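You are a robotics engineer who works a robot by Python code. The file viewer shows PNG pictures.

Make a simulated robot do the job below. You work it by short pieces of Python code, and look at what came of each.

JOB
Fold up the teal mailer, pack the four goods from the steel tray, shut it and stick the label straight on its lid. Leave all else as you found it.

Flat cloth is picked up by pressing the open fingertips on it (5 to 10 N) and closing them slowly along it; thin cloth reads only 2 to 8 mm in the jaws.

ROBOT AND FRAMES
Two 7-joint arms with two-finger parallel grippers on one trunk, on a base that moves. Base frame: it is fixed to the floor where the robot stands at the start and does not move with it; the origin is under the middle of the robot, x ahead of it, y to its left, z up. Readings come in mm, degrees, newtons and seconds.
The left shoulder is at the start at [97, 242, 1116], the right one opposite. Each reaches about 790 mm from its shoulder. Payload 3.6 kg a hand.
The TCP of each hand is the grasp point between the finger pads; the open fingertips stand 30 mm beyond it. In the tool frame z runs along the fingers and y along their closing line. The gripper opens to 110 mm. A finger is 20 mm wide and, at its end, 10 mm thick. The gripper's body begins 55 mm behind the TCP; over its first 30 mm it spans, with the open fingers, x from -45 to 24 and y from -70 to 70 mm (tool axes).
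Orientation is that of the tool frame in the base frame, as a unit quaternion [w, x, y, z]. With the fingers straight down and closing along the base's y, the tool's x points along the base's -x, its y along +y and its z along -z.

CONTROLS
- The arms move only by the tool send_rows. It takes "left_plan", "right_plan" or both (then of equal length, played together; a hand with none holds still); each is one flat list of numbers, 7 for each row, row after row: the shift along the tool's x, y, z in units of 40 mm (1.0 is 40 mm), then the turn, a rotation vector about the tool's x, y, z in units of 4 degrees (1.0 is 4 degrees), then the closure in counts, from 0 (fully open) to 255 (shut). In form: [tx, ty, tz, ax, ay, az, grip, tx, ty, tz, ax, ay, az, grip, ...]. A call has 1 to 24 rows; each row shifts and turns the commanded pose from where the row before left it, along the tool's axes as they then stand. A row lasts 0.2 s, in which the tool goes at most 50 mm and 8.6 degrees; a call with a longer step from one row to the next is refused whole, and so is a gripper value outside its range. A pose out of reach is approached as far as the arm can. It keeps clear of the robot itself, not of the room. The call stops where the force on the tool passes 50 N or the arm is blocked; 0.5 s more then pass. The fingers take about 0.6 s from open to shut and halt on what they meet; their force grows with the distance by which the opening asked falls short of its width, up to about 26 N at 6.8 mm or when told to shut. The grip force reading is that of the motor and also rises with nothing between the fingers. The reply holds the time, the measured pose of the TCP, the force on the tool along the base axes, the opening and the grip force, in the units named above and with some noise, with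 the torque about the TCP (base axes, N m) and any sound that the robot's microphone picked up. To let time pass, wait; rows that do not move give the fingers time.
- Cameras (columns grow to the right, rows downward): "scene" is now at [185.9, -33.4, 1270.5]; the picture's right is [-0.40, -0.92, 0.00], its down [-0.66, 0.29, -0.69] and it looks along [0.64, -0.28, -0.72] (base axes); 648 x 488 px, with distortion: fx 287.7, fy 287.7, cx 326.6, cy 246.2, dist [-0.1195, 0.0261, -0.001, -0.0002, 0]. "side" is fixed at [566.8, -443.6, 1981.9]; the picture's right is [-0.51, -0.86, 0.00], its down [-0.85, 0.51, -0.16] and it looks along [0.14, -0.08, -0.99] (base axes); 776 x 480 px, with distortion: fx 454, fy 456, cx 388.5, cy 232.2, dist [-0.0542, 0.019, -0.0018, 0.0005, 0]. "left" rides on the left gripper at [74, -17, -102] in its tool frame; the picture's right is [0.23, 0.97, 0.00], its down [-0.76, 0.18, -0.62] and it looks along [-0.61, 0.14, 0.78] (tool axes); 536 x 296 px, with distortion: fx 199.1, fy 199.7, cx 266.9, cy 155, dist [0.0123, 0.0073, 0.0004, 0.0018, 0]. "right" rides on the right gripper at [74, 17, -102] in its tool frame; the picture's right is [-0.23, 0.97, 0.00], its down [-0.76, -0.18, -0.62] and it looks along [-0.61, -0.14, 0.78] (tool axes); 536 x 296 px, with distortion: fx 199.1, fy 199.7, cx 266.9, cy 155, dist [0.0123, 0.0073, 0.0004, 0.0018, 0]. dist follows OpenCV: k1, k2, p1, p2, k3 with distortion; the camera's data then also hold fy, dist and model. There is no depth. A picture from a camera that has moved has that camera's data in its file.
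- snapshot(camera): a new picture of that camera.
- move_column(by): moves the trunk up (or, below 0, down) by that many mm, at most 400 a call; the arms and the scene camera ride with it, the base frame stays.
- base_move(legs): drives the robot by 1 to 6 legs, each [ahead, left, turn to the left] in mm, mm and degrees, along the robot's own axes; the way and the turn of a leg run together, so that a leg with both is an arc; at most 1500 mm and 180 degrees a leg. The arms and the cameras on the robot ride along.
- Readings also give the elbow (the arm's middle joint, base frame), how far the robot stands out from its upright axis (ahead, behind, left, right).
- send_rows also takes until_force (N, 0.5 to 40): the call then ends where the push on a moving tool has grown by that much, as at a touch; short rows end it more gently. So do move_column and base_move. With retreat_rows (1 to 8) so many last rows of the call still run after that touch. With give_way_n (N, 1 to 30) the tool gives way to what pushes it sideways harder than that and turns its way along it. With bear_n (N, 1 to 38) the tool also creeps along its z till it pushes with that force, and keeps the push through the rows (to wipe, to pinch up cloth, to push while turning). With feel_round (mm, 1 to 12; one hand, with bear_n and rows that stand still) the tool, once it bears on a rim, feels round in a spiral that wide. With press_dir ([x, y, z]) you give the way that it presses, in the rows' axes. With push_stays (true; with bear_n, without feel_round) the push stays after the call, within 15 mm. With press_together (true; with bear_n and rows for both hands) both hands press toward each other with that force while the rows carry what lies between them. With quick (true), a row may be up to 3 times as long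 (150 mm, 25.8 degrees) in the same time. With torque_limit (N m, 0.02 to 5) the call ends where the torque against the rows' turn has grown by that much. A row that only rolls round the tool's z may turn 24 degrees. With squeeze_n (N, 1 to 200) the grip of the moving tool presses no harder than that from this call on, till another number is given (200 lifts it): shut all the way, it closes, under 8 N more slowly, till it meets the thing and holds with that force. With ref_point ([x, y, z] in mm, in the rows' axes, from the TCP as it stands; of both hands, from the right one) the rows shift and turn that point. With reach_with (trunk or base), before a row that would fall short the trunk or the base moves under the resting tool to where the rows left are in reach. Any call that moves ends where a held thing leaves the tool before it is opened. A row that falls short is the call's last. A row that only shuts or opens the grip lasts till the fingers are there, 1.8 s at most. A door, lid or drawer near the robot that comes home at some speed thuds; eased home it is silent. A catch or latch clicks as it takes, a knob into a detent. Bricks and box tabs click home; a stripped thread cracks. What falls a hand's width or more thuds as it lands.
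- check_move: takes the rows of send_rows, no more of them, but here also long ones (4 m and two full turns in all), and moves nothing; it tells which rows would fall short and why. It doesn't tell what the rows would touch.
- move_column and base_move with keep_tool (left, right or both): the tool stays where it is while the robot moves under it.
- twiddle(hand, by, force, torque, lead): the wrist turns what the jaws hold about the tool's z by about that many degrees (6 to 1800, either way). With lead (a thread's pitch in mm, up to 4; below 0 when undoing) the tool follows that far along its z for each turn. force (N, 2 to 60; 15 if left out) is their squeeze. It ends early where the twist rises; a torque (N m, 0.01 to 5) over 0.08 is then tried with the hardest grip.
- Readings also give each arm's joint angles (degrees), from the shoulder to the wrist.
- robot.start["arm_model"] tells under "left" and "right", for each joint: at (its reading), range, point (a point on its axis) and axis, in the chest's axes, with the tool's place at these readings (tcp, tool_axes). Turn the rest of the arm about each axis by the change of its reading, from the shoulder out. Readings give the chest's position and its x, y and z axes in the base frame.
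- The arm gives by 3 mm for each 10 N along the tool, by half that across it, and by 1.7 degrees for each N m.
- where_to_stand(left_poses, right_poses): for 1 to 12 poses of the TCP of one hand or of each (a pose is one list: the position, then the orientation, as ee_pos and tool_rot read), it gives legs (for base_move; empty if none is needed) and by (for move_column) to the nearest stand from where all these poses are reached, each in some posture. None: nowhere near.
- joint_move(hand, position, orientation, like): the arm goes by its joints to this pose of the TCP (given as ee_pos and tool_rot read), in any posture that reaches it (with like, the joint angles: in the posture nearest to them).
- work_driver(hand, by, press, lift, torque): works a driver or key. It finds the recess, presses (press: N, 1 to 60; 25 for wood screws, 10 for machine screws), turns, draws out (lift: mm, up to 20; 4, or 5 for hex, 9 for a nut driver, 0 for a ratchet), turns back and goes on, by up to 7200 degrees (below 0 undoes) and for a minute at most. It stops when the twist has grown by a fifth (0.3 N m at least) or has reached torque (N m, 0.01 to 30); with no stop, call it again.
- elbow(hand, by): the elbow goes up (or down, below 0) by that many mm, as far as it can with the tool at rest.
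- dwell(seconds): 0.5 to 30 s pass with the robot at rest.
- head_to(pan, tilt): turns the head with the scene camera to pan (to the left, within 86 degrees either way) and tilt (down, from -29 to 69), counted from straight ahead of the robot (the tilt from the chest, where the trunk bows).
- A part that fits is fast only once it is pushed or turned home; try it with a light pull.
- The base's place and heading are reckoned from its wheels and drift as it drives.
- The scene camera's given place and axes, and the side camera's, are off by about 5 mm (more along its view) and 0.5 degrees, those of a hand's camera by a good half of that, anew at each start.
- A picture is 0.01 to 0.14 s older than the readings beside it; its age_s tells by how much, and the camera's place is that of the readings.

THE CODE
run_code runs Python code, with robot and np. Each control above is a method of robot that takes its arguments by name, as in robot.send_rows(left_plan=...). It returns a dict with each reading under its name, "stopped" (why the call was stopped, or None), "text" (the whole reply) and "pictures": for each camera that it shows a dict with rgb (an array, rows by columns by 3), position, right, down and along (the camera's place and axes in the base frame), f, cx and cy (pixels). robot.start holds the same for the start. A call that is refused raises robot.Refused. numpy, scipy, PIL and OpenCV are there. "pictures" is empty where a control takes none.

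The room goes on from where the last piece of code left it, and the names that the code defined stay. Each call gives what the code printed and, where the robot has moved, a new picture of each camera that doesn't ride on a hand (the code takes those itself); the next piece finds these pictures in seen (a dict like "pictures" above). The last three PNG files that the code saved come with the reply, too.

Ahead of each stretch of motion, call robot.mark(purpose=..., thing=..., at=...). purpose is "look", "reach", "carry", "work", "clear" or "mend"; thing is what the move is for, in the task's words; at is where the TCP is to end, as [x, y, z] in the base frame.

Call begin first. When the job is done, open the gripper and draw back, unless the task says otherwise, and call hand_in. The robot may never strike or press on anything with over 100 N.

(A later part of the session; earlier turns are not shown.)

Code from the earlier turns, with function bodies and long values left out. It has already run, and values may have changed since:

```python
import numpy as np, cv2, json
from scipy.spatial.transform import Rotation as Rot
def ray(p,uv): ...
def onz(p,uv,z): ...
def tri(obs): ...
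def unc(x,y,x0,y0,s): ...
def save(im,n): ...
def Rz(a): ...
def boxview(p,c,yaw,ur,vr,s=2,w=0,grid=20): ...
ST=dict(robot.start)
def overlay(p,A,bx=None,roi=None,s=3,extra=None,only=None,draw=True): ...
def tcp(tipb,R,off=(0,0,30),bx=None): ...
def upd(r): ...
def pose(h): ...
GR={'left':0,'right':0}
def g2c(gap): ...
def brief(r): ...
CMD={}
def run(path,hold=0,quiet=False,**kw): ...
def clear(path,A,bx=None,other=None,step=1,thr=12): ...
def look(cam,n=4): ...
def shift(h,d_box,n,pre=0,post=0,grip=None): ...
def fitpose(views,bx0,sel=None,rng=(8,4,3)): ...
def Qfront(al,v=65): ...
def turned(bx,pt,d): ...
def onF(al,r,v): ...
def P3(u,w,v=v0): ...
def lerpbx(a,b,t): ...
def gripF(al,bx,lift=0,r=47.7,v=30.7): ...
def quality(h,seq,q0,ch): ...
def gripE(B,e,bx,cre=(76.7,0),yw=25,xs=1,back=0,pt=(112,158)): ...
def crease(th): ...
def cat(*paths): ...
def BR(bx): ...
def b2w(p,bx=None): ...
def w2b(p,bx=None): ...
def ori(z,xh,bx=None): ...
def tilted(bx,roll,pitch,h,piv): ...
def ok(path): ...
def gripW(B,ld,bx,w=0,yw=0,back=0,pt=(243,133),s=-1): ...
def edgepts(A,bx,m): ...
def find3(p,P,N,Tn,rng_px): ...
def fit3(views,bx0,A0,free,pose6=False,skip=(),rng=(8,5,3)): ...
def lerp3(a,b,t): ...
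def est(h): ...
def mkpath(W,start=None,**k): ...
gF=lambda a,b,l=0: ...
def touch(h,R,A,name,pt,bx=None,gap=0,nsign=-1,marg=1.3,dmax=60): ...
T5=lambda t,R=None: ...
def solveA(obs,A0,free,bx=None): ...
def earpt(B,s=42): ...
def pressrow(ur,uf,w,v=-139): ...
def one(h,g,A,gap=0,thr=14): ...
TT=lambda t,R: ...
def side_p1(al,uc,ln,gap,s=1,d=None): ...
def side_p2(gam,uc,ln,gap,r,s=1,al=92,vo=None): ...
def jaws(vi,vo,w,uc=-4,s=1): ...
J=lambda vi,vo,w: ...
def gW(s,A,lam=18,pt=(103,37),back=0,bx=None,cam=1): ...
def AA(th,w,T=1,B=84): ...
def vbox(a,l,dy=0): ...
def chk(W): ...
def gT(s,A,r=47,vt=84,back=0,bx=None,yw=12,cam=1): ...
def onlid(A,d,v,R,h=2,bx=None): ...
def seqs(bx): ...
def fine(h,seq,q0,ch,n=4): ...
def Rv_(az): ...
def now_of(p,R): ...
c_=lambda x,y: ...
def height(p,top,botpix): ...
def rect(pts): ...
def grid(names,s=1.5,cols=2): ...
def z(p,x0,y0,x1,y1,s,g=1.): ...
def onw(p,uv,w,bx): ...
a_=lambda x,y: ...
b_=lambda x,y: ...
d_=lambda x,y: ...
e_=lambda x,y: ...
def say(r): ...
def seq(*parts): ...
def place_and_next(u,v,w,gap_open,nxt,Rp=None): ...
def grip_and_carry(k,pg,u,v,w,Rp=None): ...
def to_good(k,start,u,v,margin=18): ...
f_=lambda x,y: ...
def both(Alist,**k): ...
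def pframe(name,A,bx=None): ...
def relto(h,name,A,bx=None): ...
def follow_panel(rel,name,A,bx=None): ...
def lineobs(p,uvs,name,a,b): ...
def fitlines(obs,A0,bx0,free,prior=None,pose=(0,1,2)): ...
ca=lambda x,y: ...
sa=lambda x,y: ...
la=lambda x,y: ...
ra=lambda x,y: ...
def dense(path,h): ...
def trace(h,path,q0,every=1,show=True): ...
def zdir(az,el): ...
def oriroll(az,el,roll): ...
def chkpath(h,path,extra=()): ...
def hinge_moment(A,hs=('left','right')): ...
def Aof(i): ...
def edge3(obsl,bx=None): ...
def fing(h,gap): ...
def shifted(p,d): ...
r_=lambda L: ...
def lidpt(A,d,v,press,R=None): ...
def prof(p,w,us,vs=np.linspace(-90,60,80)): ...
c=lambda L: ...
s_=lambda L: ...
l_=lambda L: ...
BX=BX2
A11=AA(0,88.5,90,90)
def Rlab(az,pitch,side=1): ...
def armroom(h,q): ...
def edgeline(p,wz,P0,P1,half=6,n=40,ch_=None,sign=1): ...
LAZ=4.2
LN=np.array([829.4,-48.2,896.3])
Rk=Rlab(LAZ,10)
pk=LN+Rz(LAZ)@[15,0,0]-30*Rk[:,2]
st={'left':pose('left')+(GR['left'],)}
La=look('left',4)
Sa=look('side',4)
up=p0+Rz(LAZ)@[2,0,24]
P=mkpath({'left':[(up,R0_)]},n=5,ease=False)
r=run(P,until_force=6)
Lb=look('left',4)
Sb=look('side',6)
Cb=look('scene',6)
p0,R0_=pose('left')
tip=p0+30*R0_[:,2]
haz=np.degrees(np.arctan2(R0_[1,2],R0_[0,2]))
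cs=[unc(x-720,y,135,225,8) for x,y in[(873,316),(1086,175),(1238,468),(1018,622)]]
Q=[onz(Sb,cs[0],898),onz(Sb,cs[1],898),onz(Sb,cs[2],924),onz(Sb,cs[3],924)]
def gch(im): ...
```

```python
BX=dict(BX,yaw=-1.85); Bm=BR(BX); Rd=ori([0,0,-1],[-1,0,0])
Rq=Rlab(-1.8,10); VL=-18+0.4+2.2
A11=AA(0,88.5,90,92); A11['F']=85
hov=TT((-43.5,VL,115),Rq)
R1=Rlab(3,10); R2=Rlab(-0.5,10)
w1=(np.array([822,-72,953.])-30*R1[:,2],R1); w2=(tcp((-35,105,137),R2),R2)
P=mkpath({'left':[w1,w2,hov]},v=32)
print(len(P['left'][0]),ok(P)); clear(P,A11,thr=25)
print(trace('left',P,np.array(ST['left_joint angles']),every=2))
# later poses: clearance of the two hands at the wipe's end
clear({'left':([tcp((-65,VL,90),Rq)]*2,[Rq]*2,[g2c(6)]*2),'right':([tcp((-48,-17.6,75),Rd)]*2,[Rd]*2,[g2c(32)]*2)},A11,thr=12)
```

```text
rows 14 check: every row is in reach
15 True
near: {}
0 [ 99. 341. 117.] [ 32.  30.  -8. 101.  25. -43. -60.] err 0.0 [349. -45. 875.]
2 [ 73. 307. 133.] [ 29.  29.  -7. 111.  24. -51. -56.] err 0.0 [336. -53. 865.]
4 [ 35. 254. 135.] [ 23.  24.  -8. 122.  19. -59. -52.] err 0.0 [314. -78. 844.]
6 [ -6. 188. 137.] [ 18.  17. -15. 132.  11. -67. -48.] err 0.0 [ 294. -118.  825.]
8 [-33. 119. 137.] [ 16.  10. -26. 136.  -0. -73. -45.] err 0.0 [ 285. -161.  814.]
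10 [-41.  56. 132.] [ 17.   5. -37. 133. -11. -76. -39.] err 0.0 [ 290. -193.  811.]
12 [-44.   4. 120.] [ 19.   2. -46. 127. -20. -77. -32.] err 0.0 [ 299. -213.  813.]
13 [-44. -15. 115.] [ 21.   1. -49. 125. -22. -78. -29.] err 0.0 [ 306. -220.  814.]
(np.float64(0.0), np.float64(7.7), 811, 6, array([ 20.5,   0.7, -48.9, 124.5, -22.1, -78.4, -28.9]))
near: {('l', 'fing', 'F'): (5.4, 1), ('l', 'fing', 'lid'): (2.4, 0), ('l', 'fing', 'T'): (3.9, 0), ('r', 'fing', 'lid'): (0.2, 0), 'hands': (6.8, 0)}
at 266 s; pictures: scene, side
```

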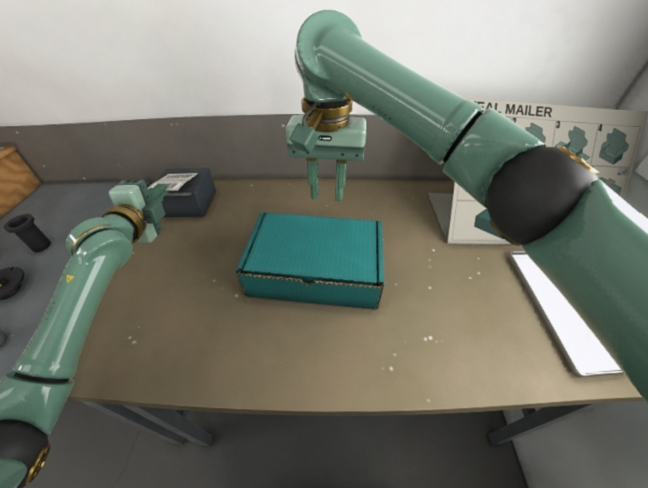

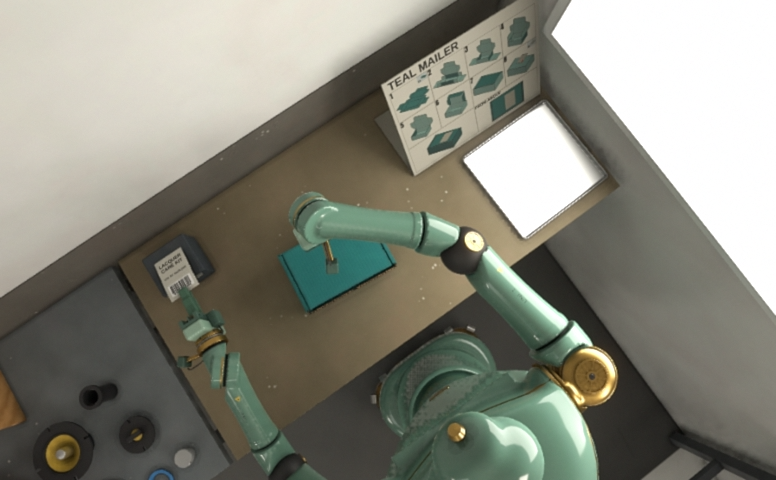

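```python
robot.mark(purpose='carry',thing='label',at=[float(x) for x in hov[0]])
r=run(P,hold=1); say(r); print(ST['left_elbow'],pose('left')[0]-hov[0],Rot.from_matrix(pose('left')[1]@Rq.T).as_rotvec(degrees=True))
Cb,Sb,Lb,Rb=[look(c,6) for c in('scene','side','left','right')]
def labmodel():
    p,R=pose('left'); t=p+30*R[:,2]
    return np.array([t+R@np.array(q) for q in[(36.4,-6,100.5),(-40.6,-6,100.5),(-40.6,0,-13),(36.4,0,-13)]])
LM=labmodel(); print(np.round(w2b(LM),1))
save(overlay(Cb,A11,roi=(228,178,406,316),s=6,draw=False,extra=[LM]),'a.png')
save(overlay(Rb,A11,roi=(90,0,450,160),s=4,draw=False,extra=[LM]),'b.png')
save(overlay(Lb,A11,roi=(120,0,400,200),s=5,draw=False,extra=[LM]),'c.png')
```

```text
t=269.2 stopped=None
 l tcp [ 652.7 -408.2  941.2] tip(box) [-42.6 -16.6 115.1] F(box) [-0.5 -0.3  0.1] gap 0.1 gf 25.8 q [ 14  -6 -44 124 -26 -70 -40]
 r tcp [ 767.8 -411.6 1000.2] tip(box) [ 43.  -16.4 149.2] F(box) [ 1.3  1.1 -0.4] gap 30.1 gf 0.1 q [ 100   -3  -67   50  123 -135  107]
 | left joints allow a turn about the tool's z of: [280.0, 0.0]
[274.3, -257.4, 812.3] [ 0.8 -1.2 -0. ] [-0.  -0.1  0.1]
[[ 55.3  20.   91.9]
 [ 55.5 -57.   91.9]
 [-55.3 -57.2 117.3]
 [-55.5  19.8 117.3]]
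roi (228, 178, 406, 316) s 6
roi (90, 0, 450, 160) s 4
roi (120, 0, 400, 200) s 5
at 269 s; pictures: scene, side, a.png, b.png, c.png
```

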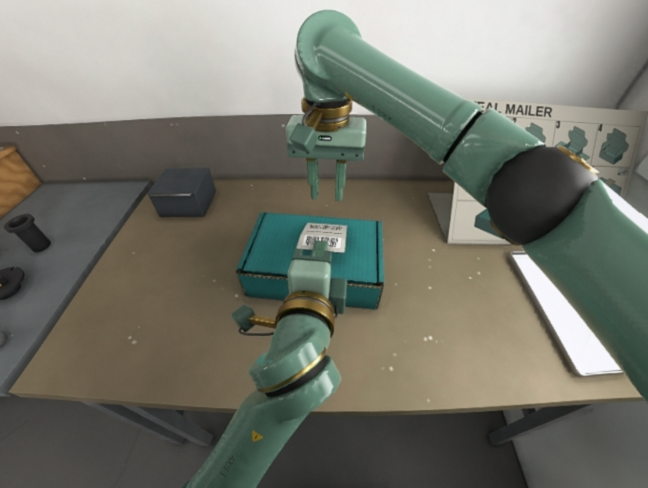

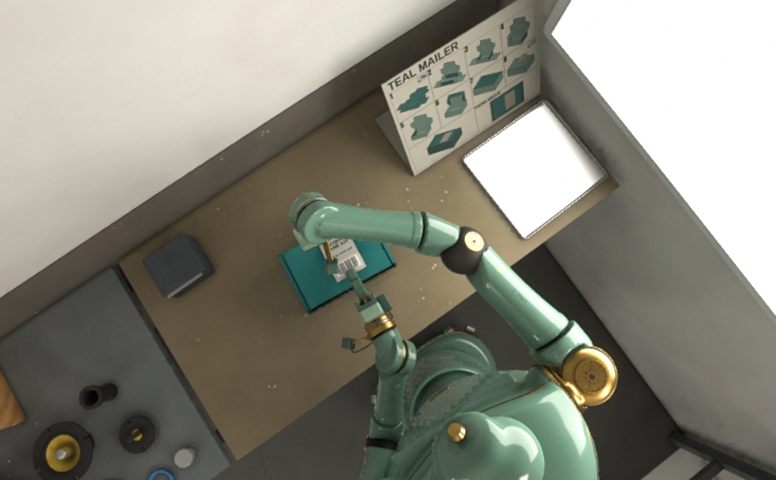

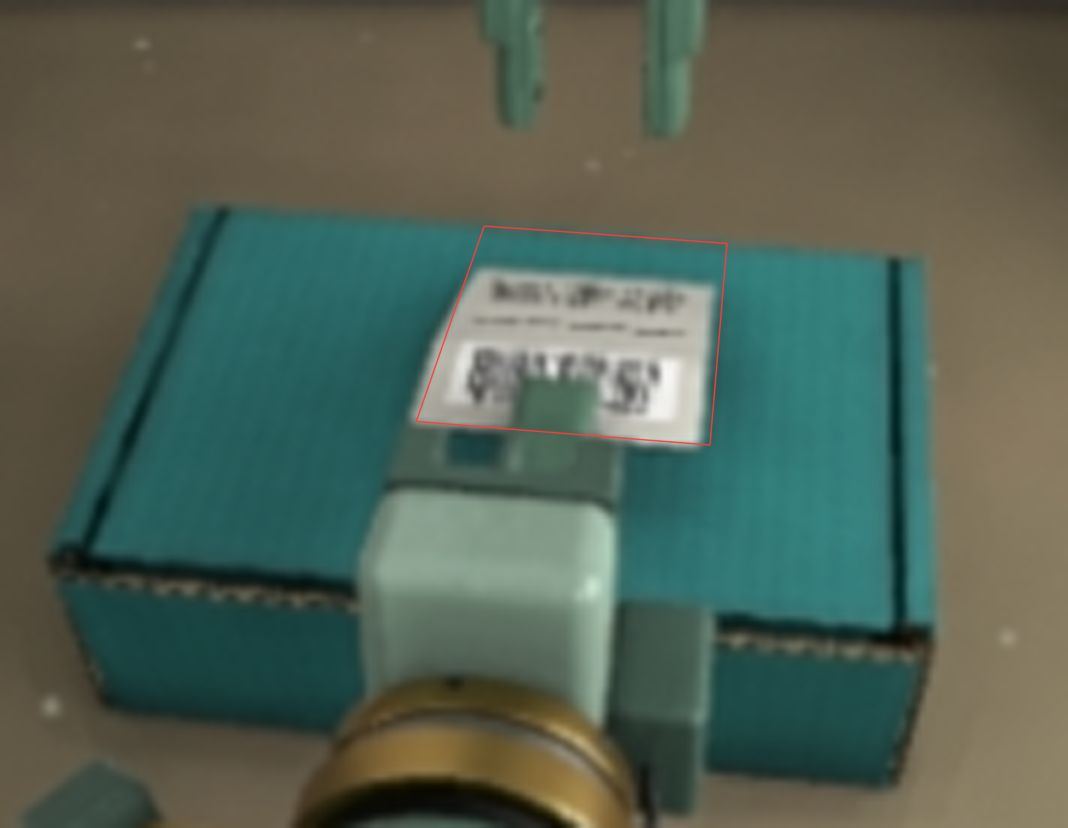

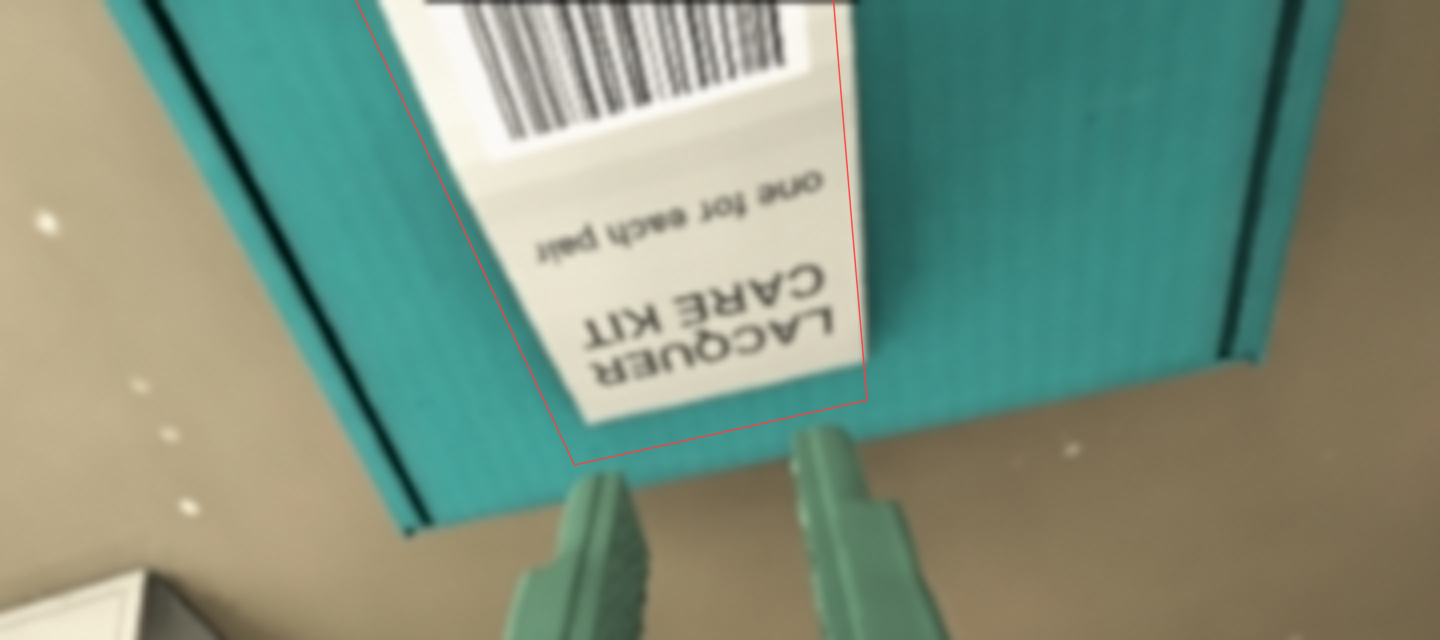

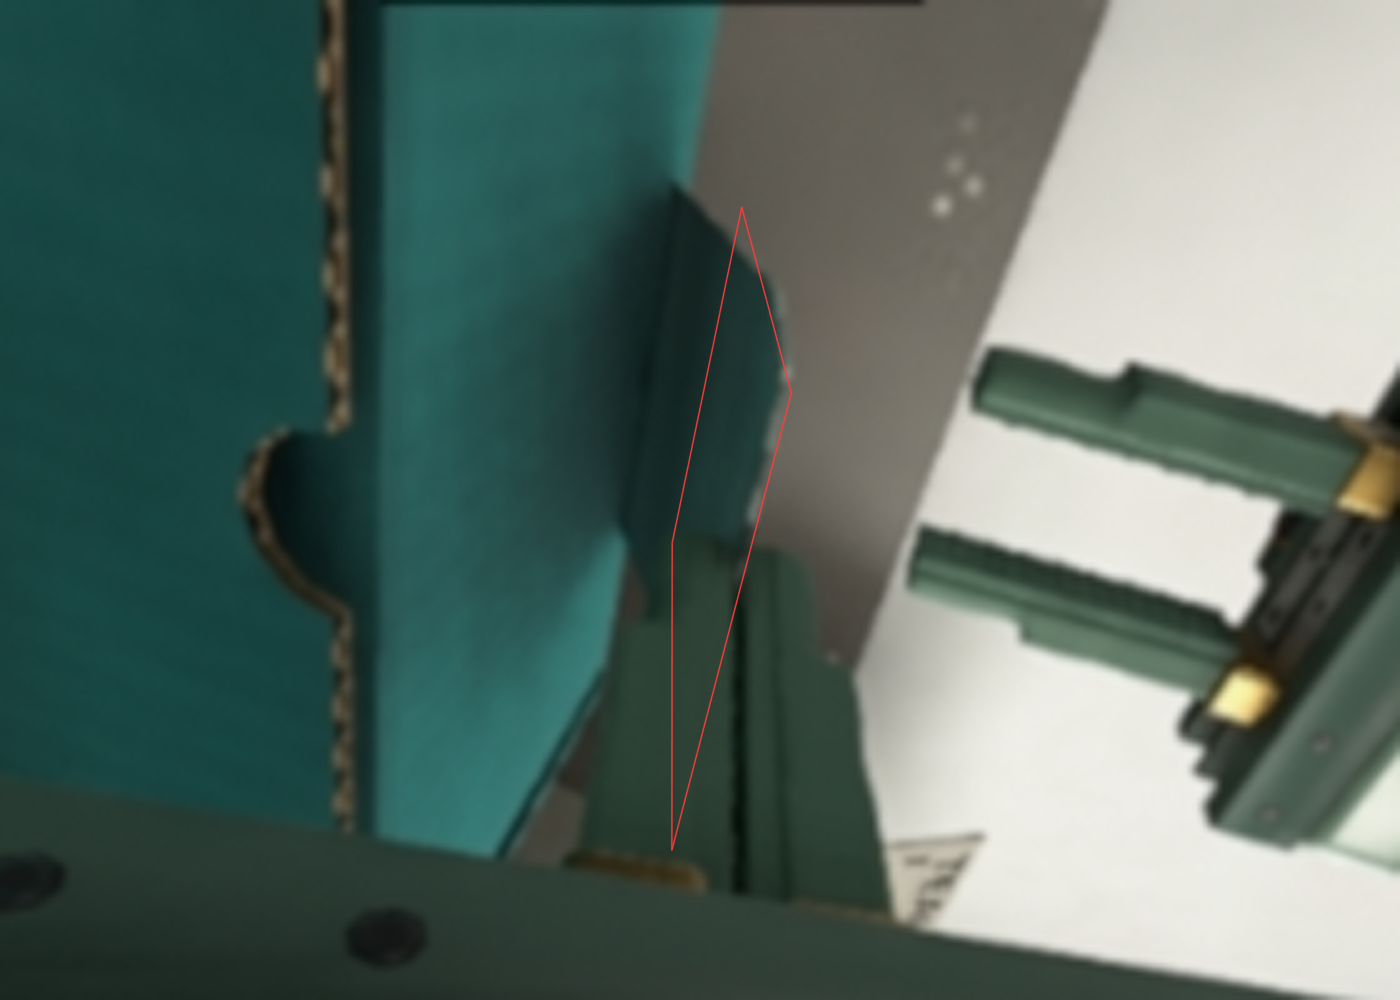

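```python
FL=tri([(Cb,unc(476,268,228,178,6)),(Rb,unc(869,360,90,0,4)),(Lb,unc(675,183,120,0,5))])
FR=tri([(Cb,unc(716,285,228,178,6)),(Rb,unc(589,426,90,0,4)),(Lb,unc(620,525,120,0,5))])
print(w2b(FL[0]),FL[1],w2b(FR[0]),FR[1])
zz=(FL[0][2]+FR[0][2])/2
for nm,p in(('right',Rb),('scene',Cb)):
    a=onz(p,unc(869,360,90,0,4) if nm=='right' else unc(476,268,228,178,6),zz); b=onz(p,unc(589,426,90,0,4) if nm=='right' else unc(716,285,228,178,6),zz)
    m,az,e,n=edgeline(p,zz,a,b,half=4,sign=-1); print(nm,'label far',w2b(m),round(az+90,2),round(e,2),w2b(a),w2b(b))
    for va,vb in((108,40),(-70,-108),(108,-108)):
        m,az,e,n=edgeline(p,897.5,b2w([75,va,76.5]),b2w([75,vb,76.5]),half=5,ch_=lambda im:im[...,2]-im[...,0],sign=-1); print(nm,'back',w2b(m),round(az+90,2),round(e,2),n)
    for s in(1,-1):
        m,az,e,n=edgeline(p,897.5,b2w([-10,s*109,76.5]),b2w([70,s*109,76.5]),half=4,ch_=gch,sign=-s); print(nm,s,w2b(m),round(az,2),round(e,2),n)
save(boxview(Rb,BX['c'],BX['yaw'],(-30,90),(-130,130),s=5,w=77,grid=0)[0],'a.png')
save(boxview(Sb,BX['c'],BX['yaw'],(-100,90),(-130,130),s=5,w=77,grid=0)[0],'b.png')
save(z(Lb,215,10,295,130,9,0.6),'c.png')
```

```text
[50.5 22.3 78.4] [0.3, 0.9, 0.9] [ 51.3 -54.1  78.4] [0.8, 1.0, 0.6]
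right label far [ 51.2 -15.   78.4] -1.87 0.13 [51.  23.2 78.4] [ 51.7 -53.2  78.4]
right back [74.4 74.  76.5] -2.23 0.1 40
right back [ 73.2 -88.6  76.5] -2.49 0.13 39
right back [73.7  4.4 76.5] -2.5 0.36 33
right 1 [ 31.6 110.6  76.5] -2.03 0.08 38
right -1 [  30.  -108.9   76.5] -2.04 0.11 40
scene label far [ 50.6 -15.7  78.4] -1.28 0.23 [50.1 22.3 78.4] [ 50.6 -54.7  78.4]
scene back [73.7 74.  76.5] -1.77 0.41 40
scene back [ 73.2 -89.   76.5] -1.11 0.31 40
scene back [73.4 -0.  76.5] -2.08 0.38 40
scene 1 [ 30.  110.   76.5] -1.75 0.17 40
scene -1 [  30.  -109.3   76.5] -2.05 0.07 40
at 269 s; pictures: a.png, b.png, c.png
```

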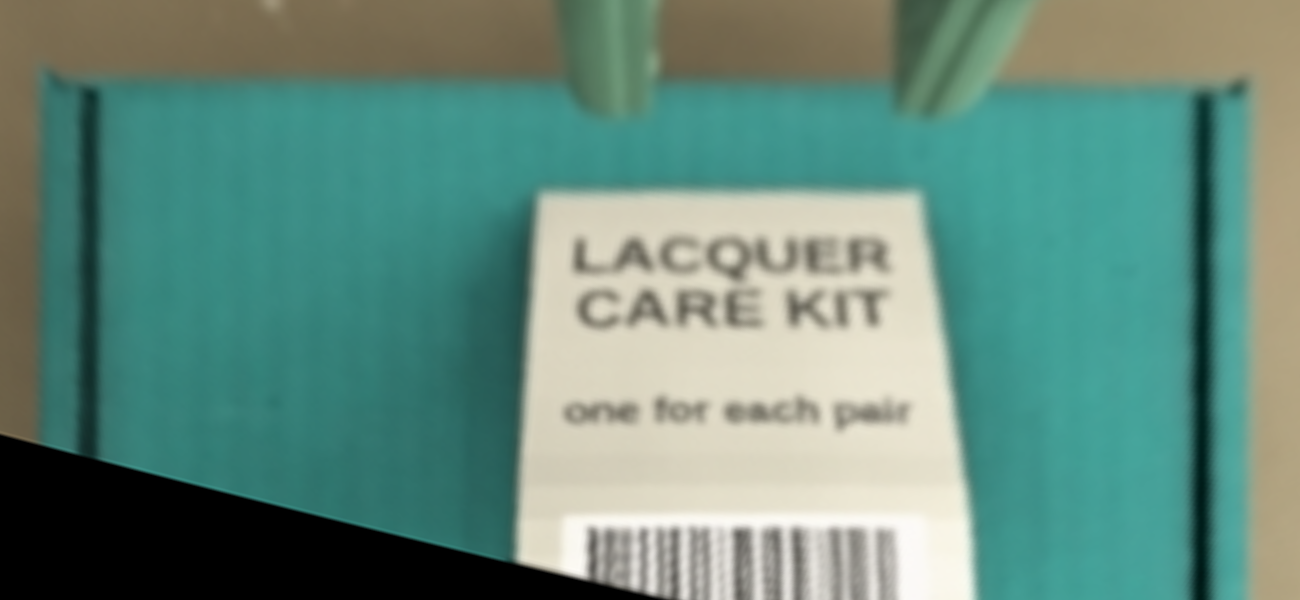

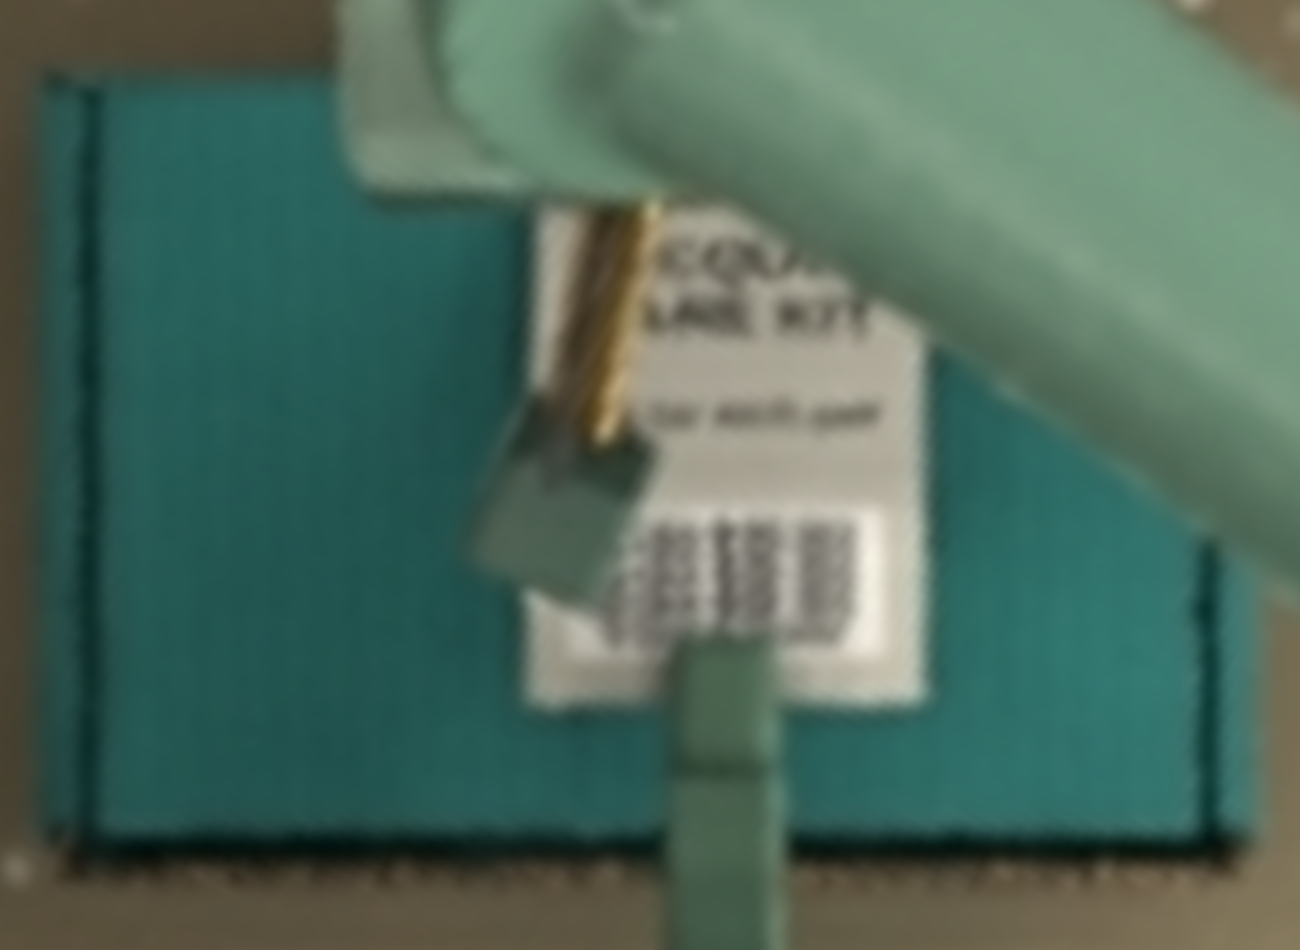

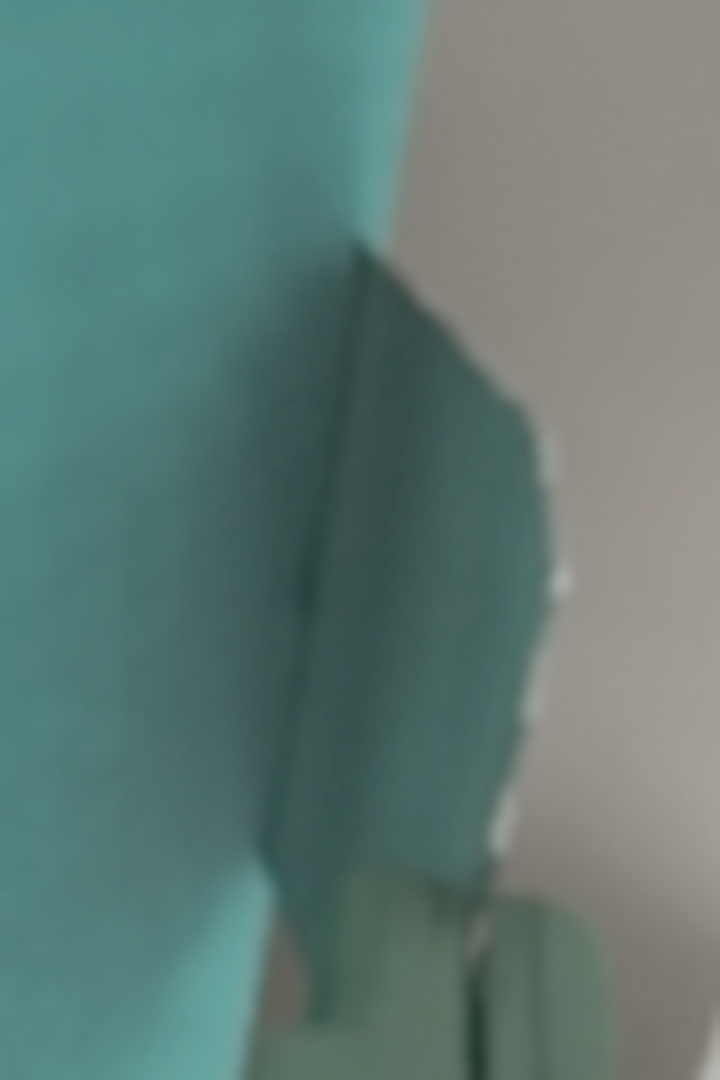

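```python
def onv(p,uv,v):
    o,d=ray(p,uv); ob=w2b(o); db=BR(BX).T@d; return ob+db*(v-ob[1])/db[1]
for xy in[(358,243),(400,283),(450,335),(490,378),(525,412),(545,455),(555,520),(562,582)]:
    print(xy,np.round(onv(Lb,unc(*xy,215,10,9),22.0),1))
Rb2_=look('right',16)
save(z(Rb2_,170,0,320,115,10,2.2),'a.png')
im=Rb2_['rgb'].astype(np.float32)
# brightness down the left and right margins of the label
for x0,y0,x1,y1 in[(869-22,345,852-22,10)]:
    t=np.linspace(0,1,45); xs=(x0+(x1-x0)*t)/4+90; ys=(y0+(y1-y0)*t)/4
    print(np.round(cv2.remap(im.mean(2),xs[None].astype(np.float32),ys[None].astype(np.float32),cv2.INTER_LINEAR)[0]))
```

```text
(358, 243) [44.2 22.  79.4]
(400, 283) [28.8 22.  87.4]
(450, 335) [10.7 22.  96.1]
(490, 378) [ -2.4  22.  102.3]
(525, 412) [-11.4  22.  107. ]
(545, 455) [-24.   22.  110.5]
(555, 520) [-41.9  22.  113.8]
(562, 582) [-56.1  22.  116.3]
[204. 206. 207. 209. 210. 210. 210. 209. 209. 209. 209. 210. 210. 210. 211. 210. 210. 210. 210. 210. 209. 207. 207. 206. 206. 205. 205. 205. 203.
 200. 199. 200. 201. 206. 209. 209. 208. 209. 216. 218. 217. 217. 216. 217. 220.]
at 269 s; pictures: a.png
```

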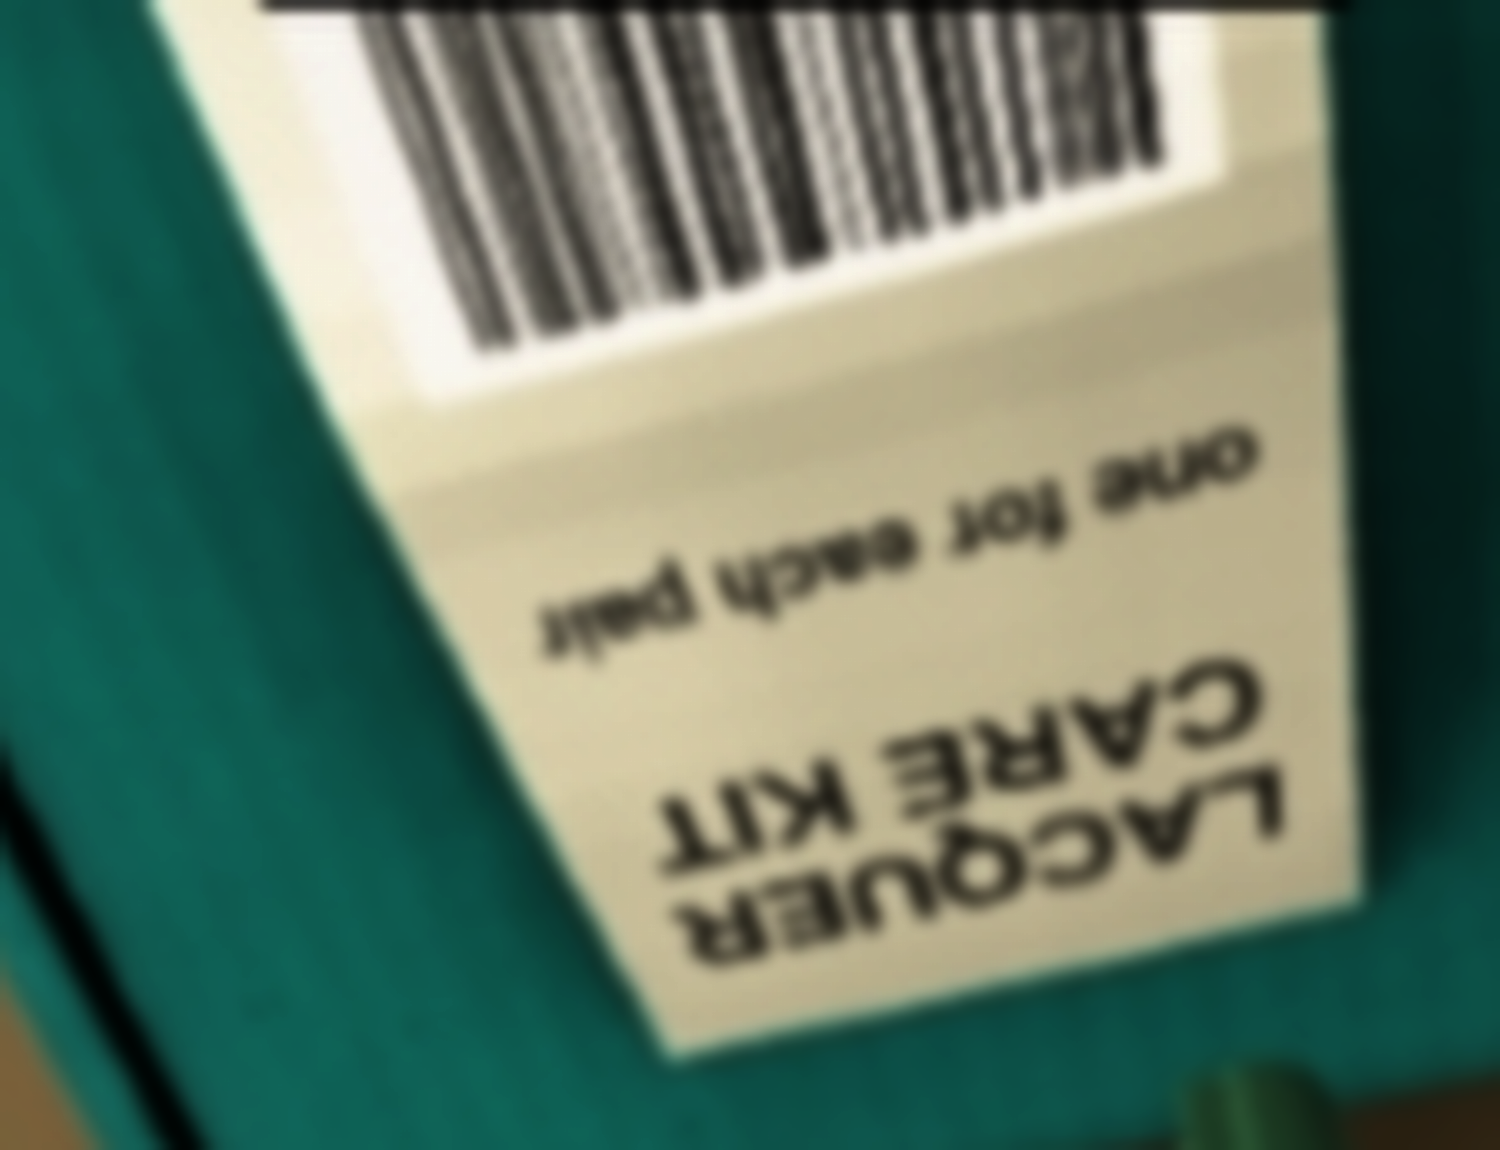

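```python
VL2=-15.9
Ra_=Rlab(-2.2,13); Rb_=Rlab(-2.2,20)
g1=TT((-42.5,VL2,107),Ra_); g2=TT((-43.9,VL2,89.5),Rb_)
P=mkpath({'left':[g1],'right':[TT((43,-16.5,120),Rd)]},n=3)
print(ok(P),chkpath('left',P,[g2,(g2[0]-25*Rb_[:,2]+[0,0,3],Rb_),TT((-110,60,140),Rlab(-15,20)),TT((-110,200,170),Rlab(-25,20))]))
clear({'left':([g2[0]]*2,[Rb_]*2,[255]*2),'right':([tcp((43,-16.5,75),Rd)]*2,[Rd]*2,[g2c(30)]*2)},A11,thr=12)
robot.mark(purpose='carry',thing='label',at=[float(x) for x in g2[0]])
r=run(P); say(r)
Cb,Lb,Rb=[look(c,6) for c in('scene','left','right')]
def farE(p=None):
    m,az,e,n=edgeline(Rb,898.5,b2w([54,20,77.5]),b2w([54,-52,77.5]),half=7,sign=-1); print('right cam far edge',w2b(m),round(az+90,2),round(e,2))
    m,az,e,n=edgeline(Cb,898.5,b2w([54,20,77.5]),b2w([54,-52,77.5]),half=7,sign=-1); print('scene far edge',w2b(m),round(az+90,2),round(e,2))
farE()
save(z(Cb,270,190,370,270,10),'a.png'); save(z(Rb,90,0,450,160,4),'b.png'); save(z(Lb,180,0,340,160,6,.7),'c.png')
```

```text
rows 3 check: every row is in reach
True left hand would fall short: row 6, 7 (row 6: joint 4 at its end (1 is at the shoulder); short by 38.0 mm and 5.0 degrees; the last pose is in reach with the trunk moved by 50.0 mm; with reach_with the robot looks for a place from which the rows are in reach)
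near: {('l', 'fing', 'lid'): (5.3, 0), ('l', 'fing', 'T'): (10.8, 1), ('r', 'fing', 'lid'): (0.2, 0), 'hands': (59.3, 0)}
t=270.1 stopped=None
 l tcp [ 654.6 -406.   934.7] tip(box) [-41.1 -14.5 107. ] F(box) [ 0.2 -0.5 -0.3] gap 0.1 gf 25.5 q [ 15  -6 -43 125 -21 -74 -40]
 r tcp [ 766.6 -413.7  971.4] tip(box) [ 41.9 -18.5 120.4] F(box) [-0.1  0.3  0. ] gap 30.1 gf 0.0 q [  96   -2  -68   52  119 -131  105]
 | left joints allow a turn about the tool's z of: [280.0, 0.0]
 | right joints allow a turn about the tool's z of: [90.0, -290.0]
right cam far edge [ 53.8 -15.3  77.5] 0.29 1.05
scene far edge [ 55.4 -16.   77.5] -2.25 0.29
at 270 s; pictures: scene, side, a.png, b.png, c.png
```

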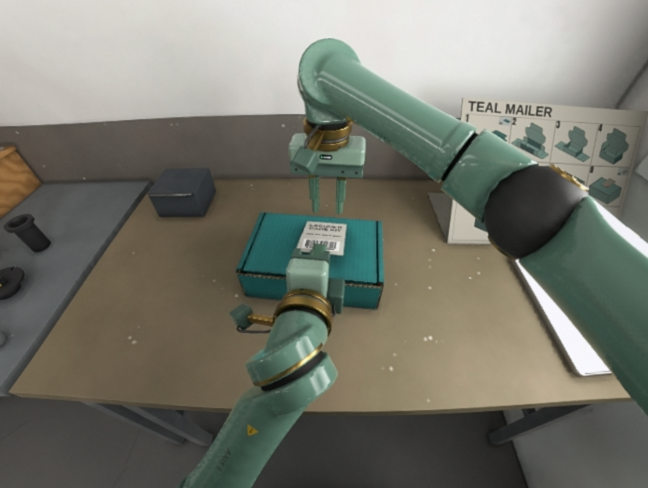

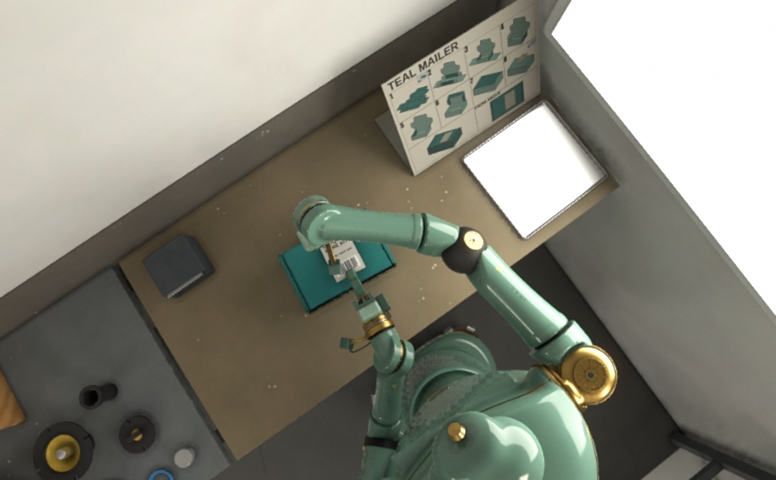

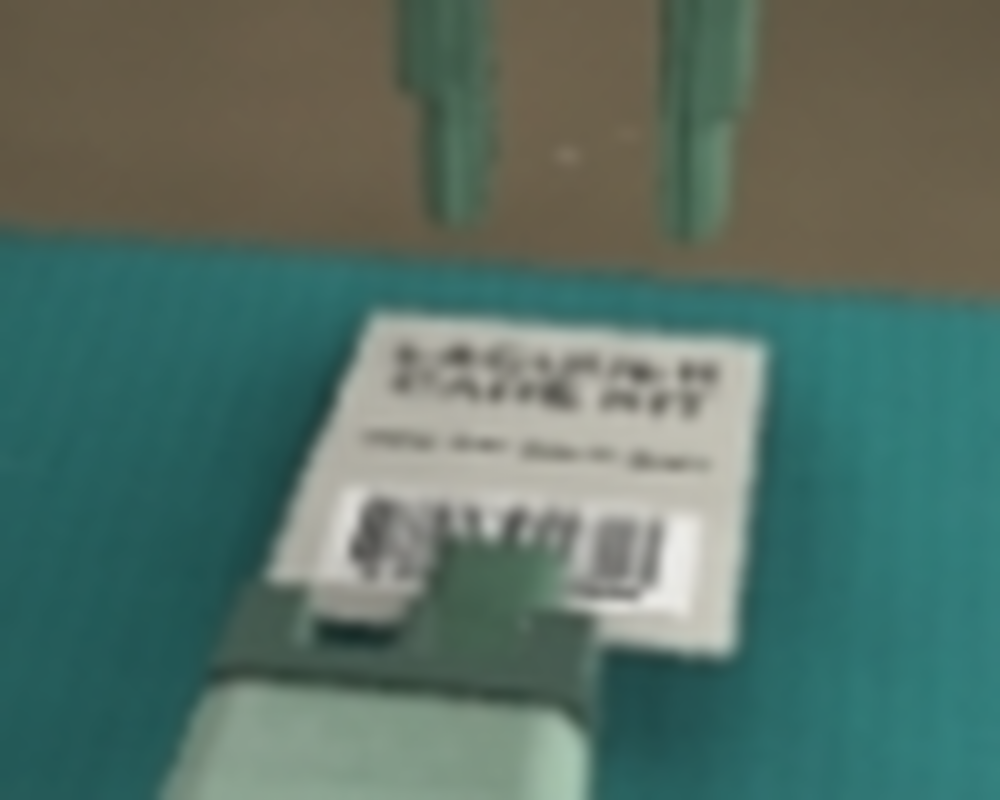

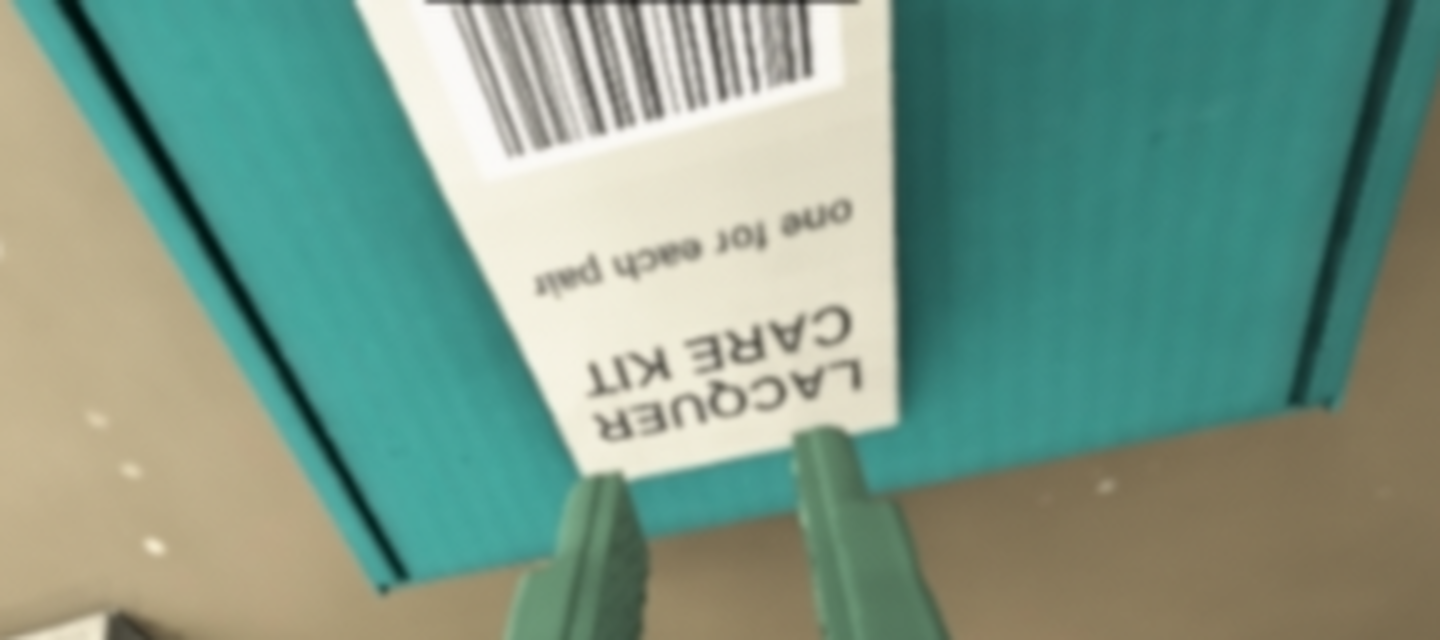

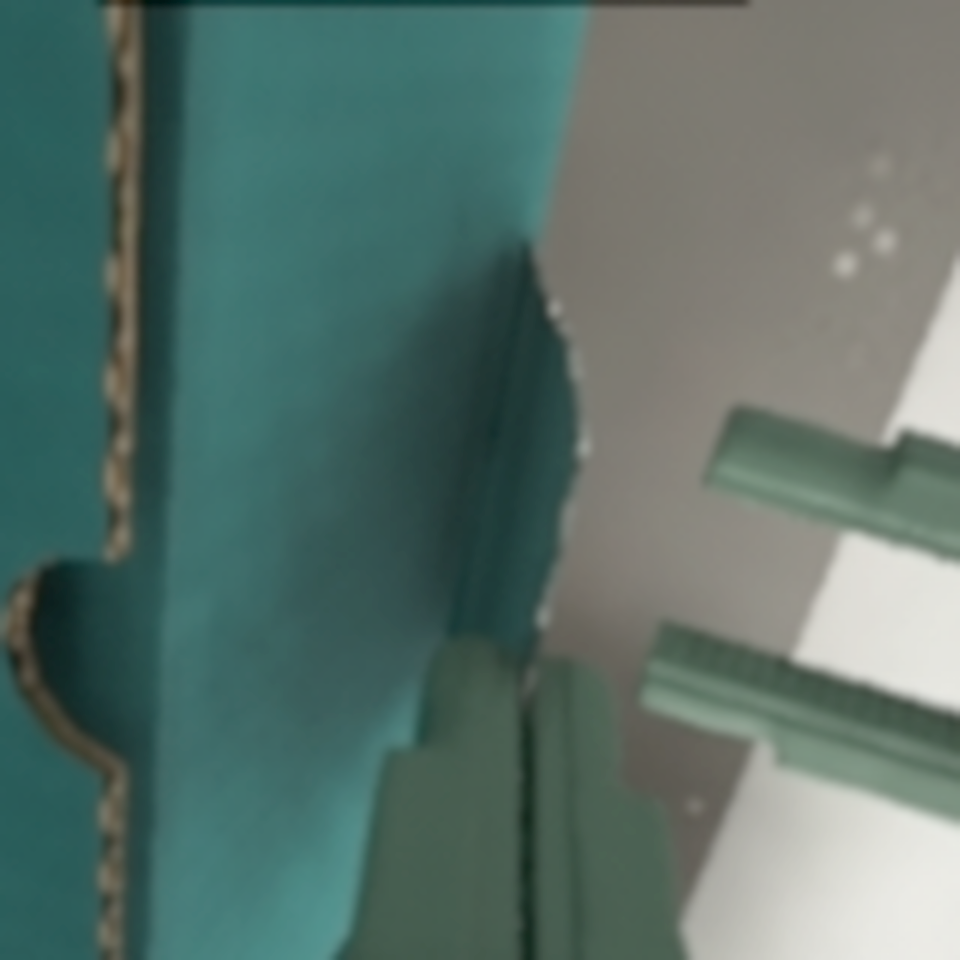

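```python
def meas(h): return pose(h)+(GR[h],)
print(Rot.from_matrix(pose('left')[1]@Ra_.T).as_rotvec(degrees=True))
Rb_=Rlab(-2.05,20); g2=TT((-43.6,-15.6,90.0),Rb_)
P=mkpath({'left':[g2],'right':[TT((43.5,-16.5,92),Rd)]},n=5,start={h:meas(h) for h in('left','right')})
print(ok(P))
robot.mark(purpose='carry',thing='label',at=[float(x) for x in g2[0]])
r=run(P,hold=1); say(r); print(Rot.from_matrix(pose('left')[1]@Rb_.T).as_rotvec(degrees=True))
Cb,Sb,Lb,Rb=[look(c,8) for c in('scene','side','left','right')]
def labsides(p,nm,u0,u1,w=77.5,vl=22,vr=-55):
    for v,s in((vl,-1),(vr,1)):
        m,az,e,n=edgeline(p,821+w,b2w([u0,v,w]),b2w([u1,v,w]),half=5,sign=s); print(nm,'label side',w2b(m),round(az,2),round(e,2),n)
    for s in(1,-1):
        try:
            m,az,e,n=edgeline(p,897.5,b2w([u0,s*109,76.5]),b2w([70,s*109,76.5]),half=4,ch_=gch,sign=-s); print(nm,'lid side',w2b(m),round(az,2),round(e,2),n)
        except Exception as ex: print(ex)
labsides(Rb,'right',-8,50); labsides(Cb,'scene',-8,50)
save(z(Cb,270,190,370,270,10),'a.png'); save(boxview(Rb,BX['c'],BX['yaw'],(-40,90),(-130,130),s=5,w=77.5,grid=0)[0],'b.png'); save(z(Lb,180,0,340,160,6,.7),'c.png')
```

```text
[ 0.1 -0.  -0. ]
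rows 5 check: every row is in reach
True
t=272.0 stopped=None
 l tcp [ 653.2 -407.9  920.6] tip(box) [-43.5 -16.4  89.4] F(box) [ 0.9  0.6 -0.8] gap 0.1 gf 25.9 q [ 18  -6 -43 125 -13 -84 -38]
 r tcp [ 768.3 -411.2  940.5] tip(box) [ 43.5 -15.9  89.5] F(box) [-0.4  1.2  0. ] gap 30.1 gf 0.0 q [  93   -2  -68   52  114 -128  102]
 | left joints allow a turn about the tool's z of: [270.0, 0.0]
 | right joints allow a turn about the tool's z of: [80.0, -280.0]
[-0.1 -0.1 -0. ]
right label side [21.  20.9 77.5] -2.73 0.09 40
right label side [ 21.2 -55.4  77.5] -1.63 0.06 38
right lid side [ 31.8 108.2  76.5] -2.07 0.06 39
right lid side [  31.  -109.4   76.5] -2.26 0.1 40
scene label side [21.  22.1 77.5] -2.78 0.21 40
scene label side [ 21.  -54.6  77.5] -2.19 0.16 40
scene lid side [ 31.  110.   76.5] -1.63 0.16 40
scene lid side [  31.  -109.4   76.5] -2.04 0.05 40
at 272 s; pictures: scene, side, a.png, b.png, c.png
```

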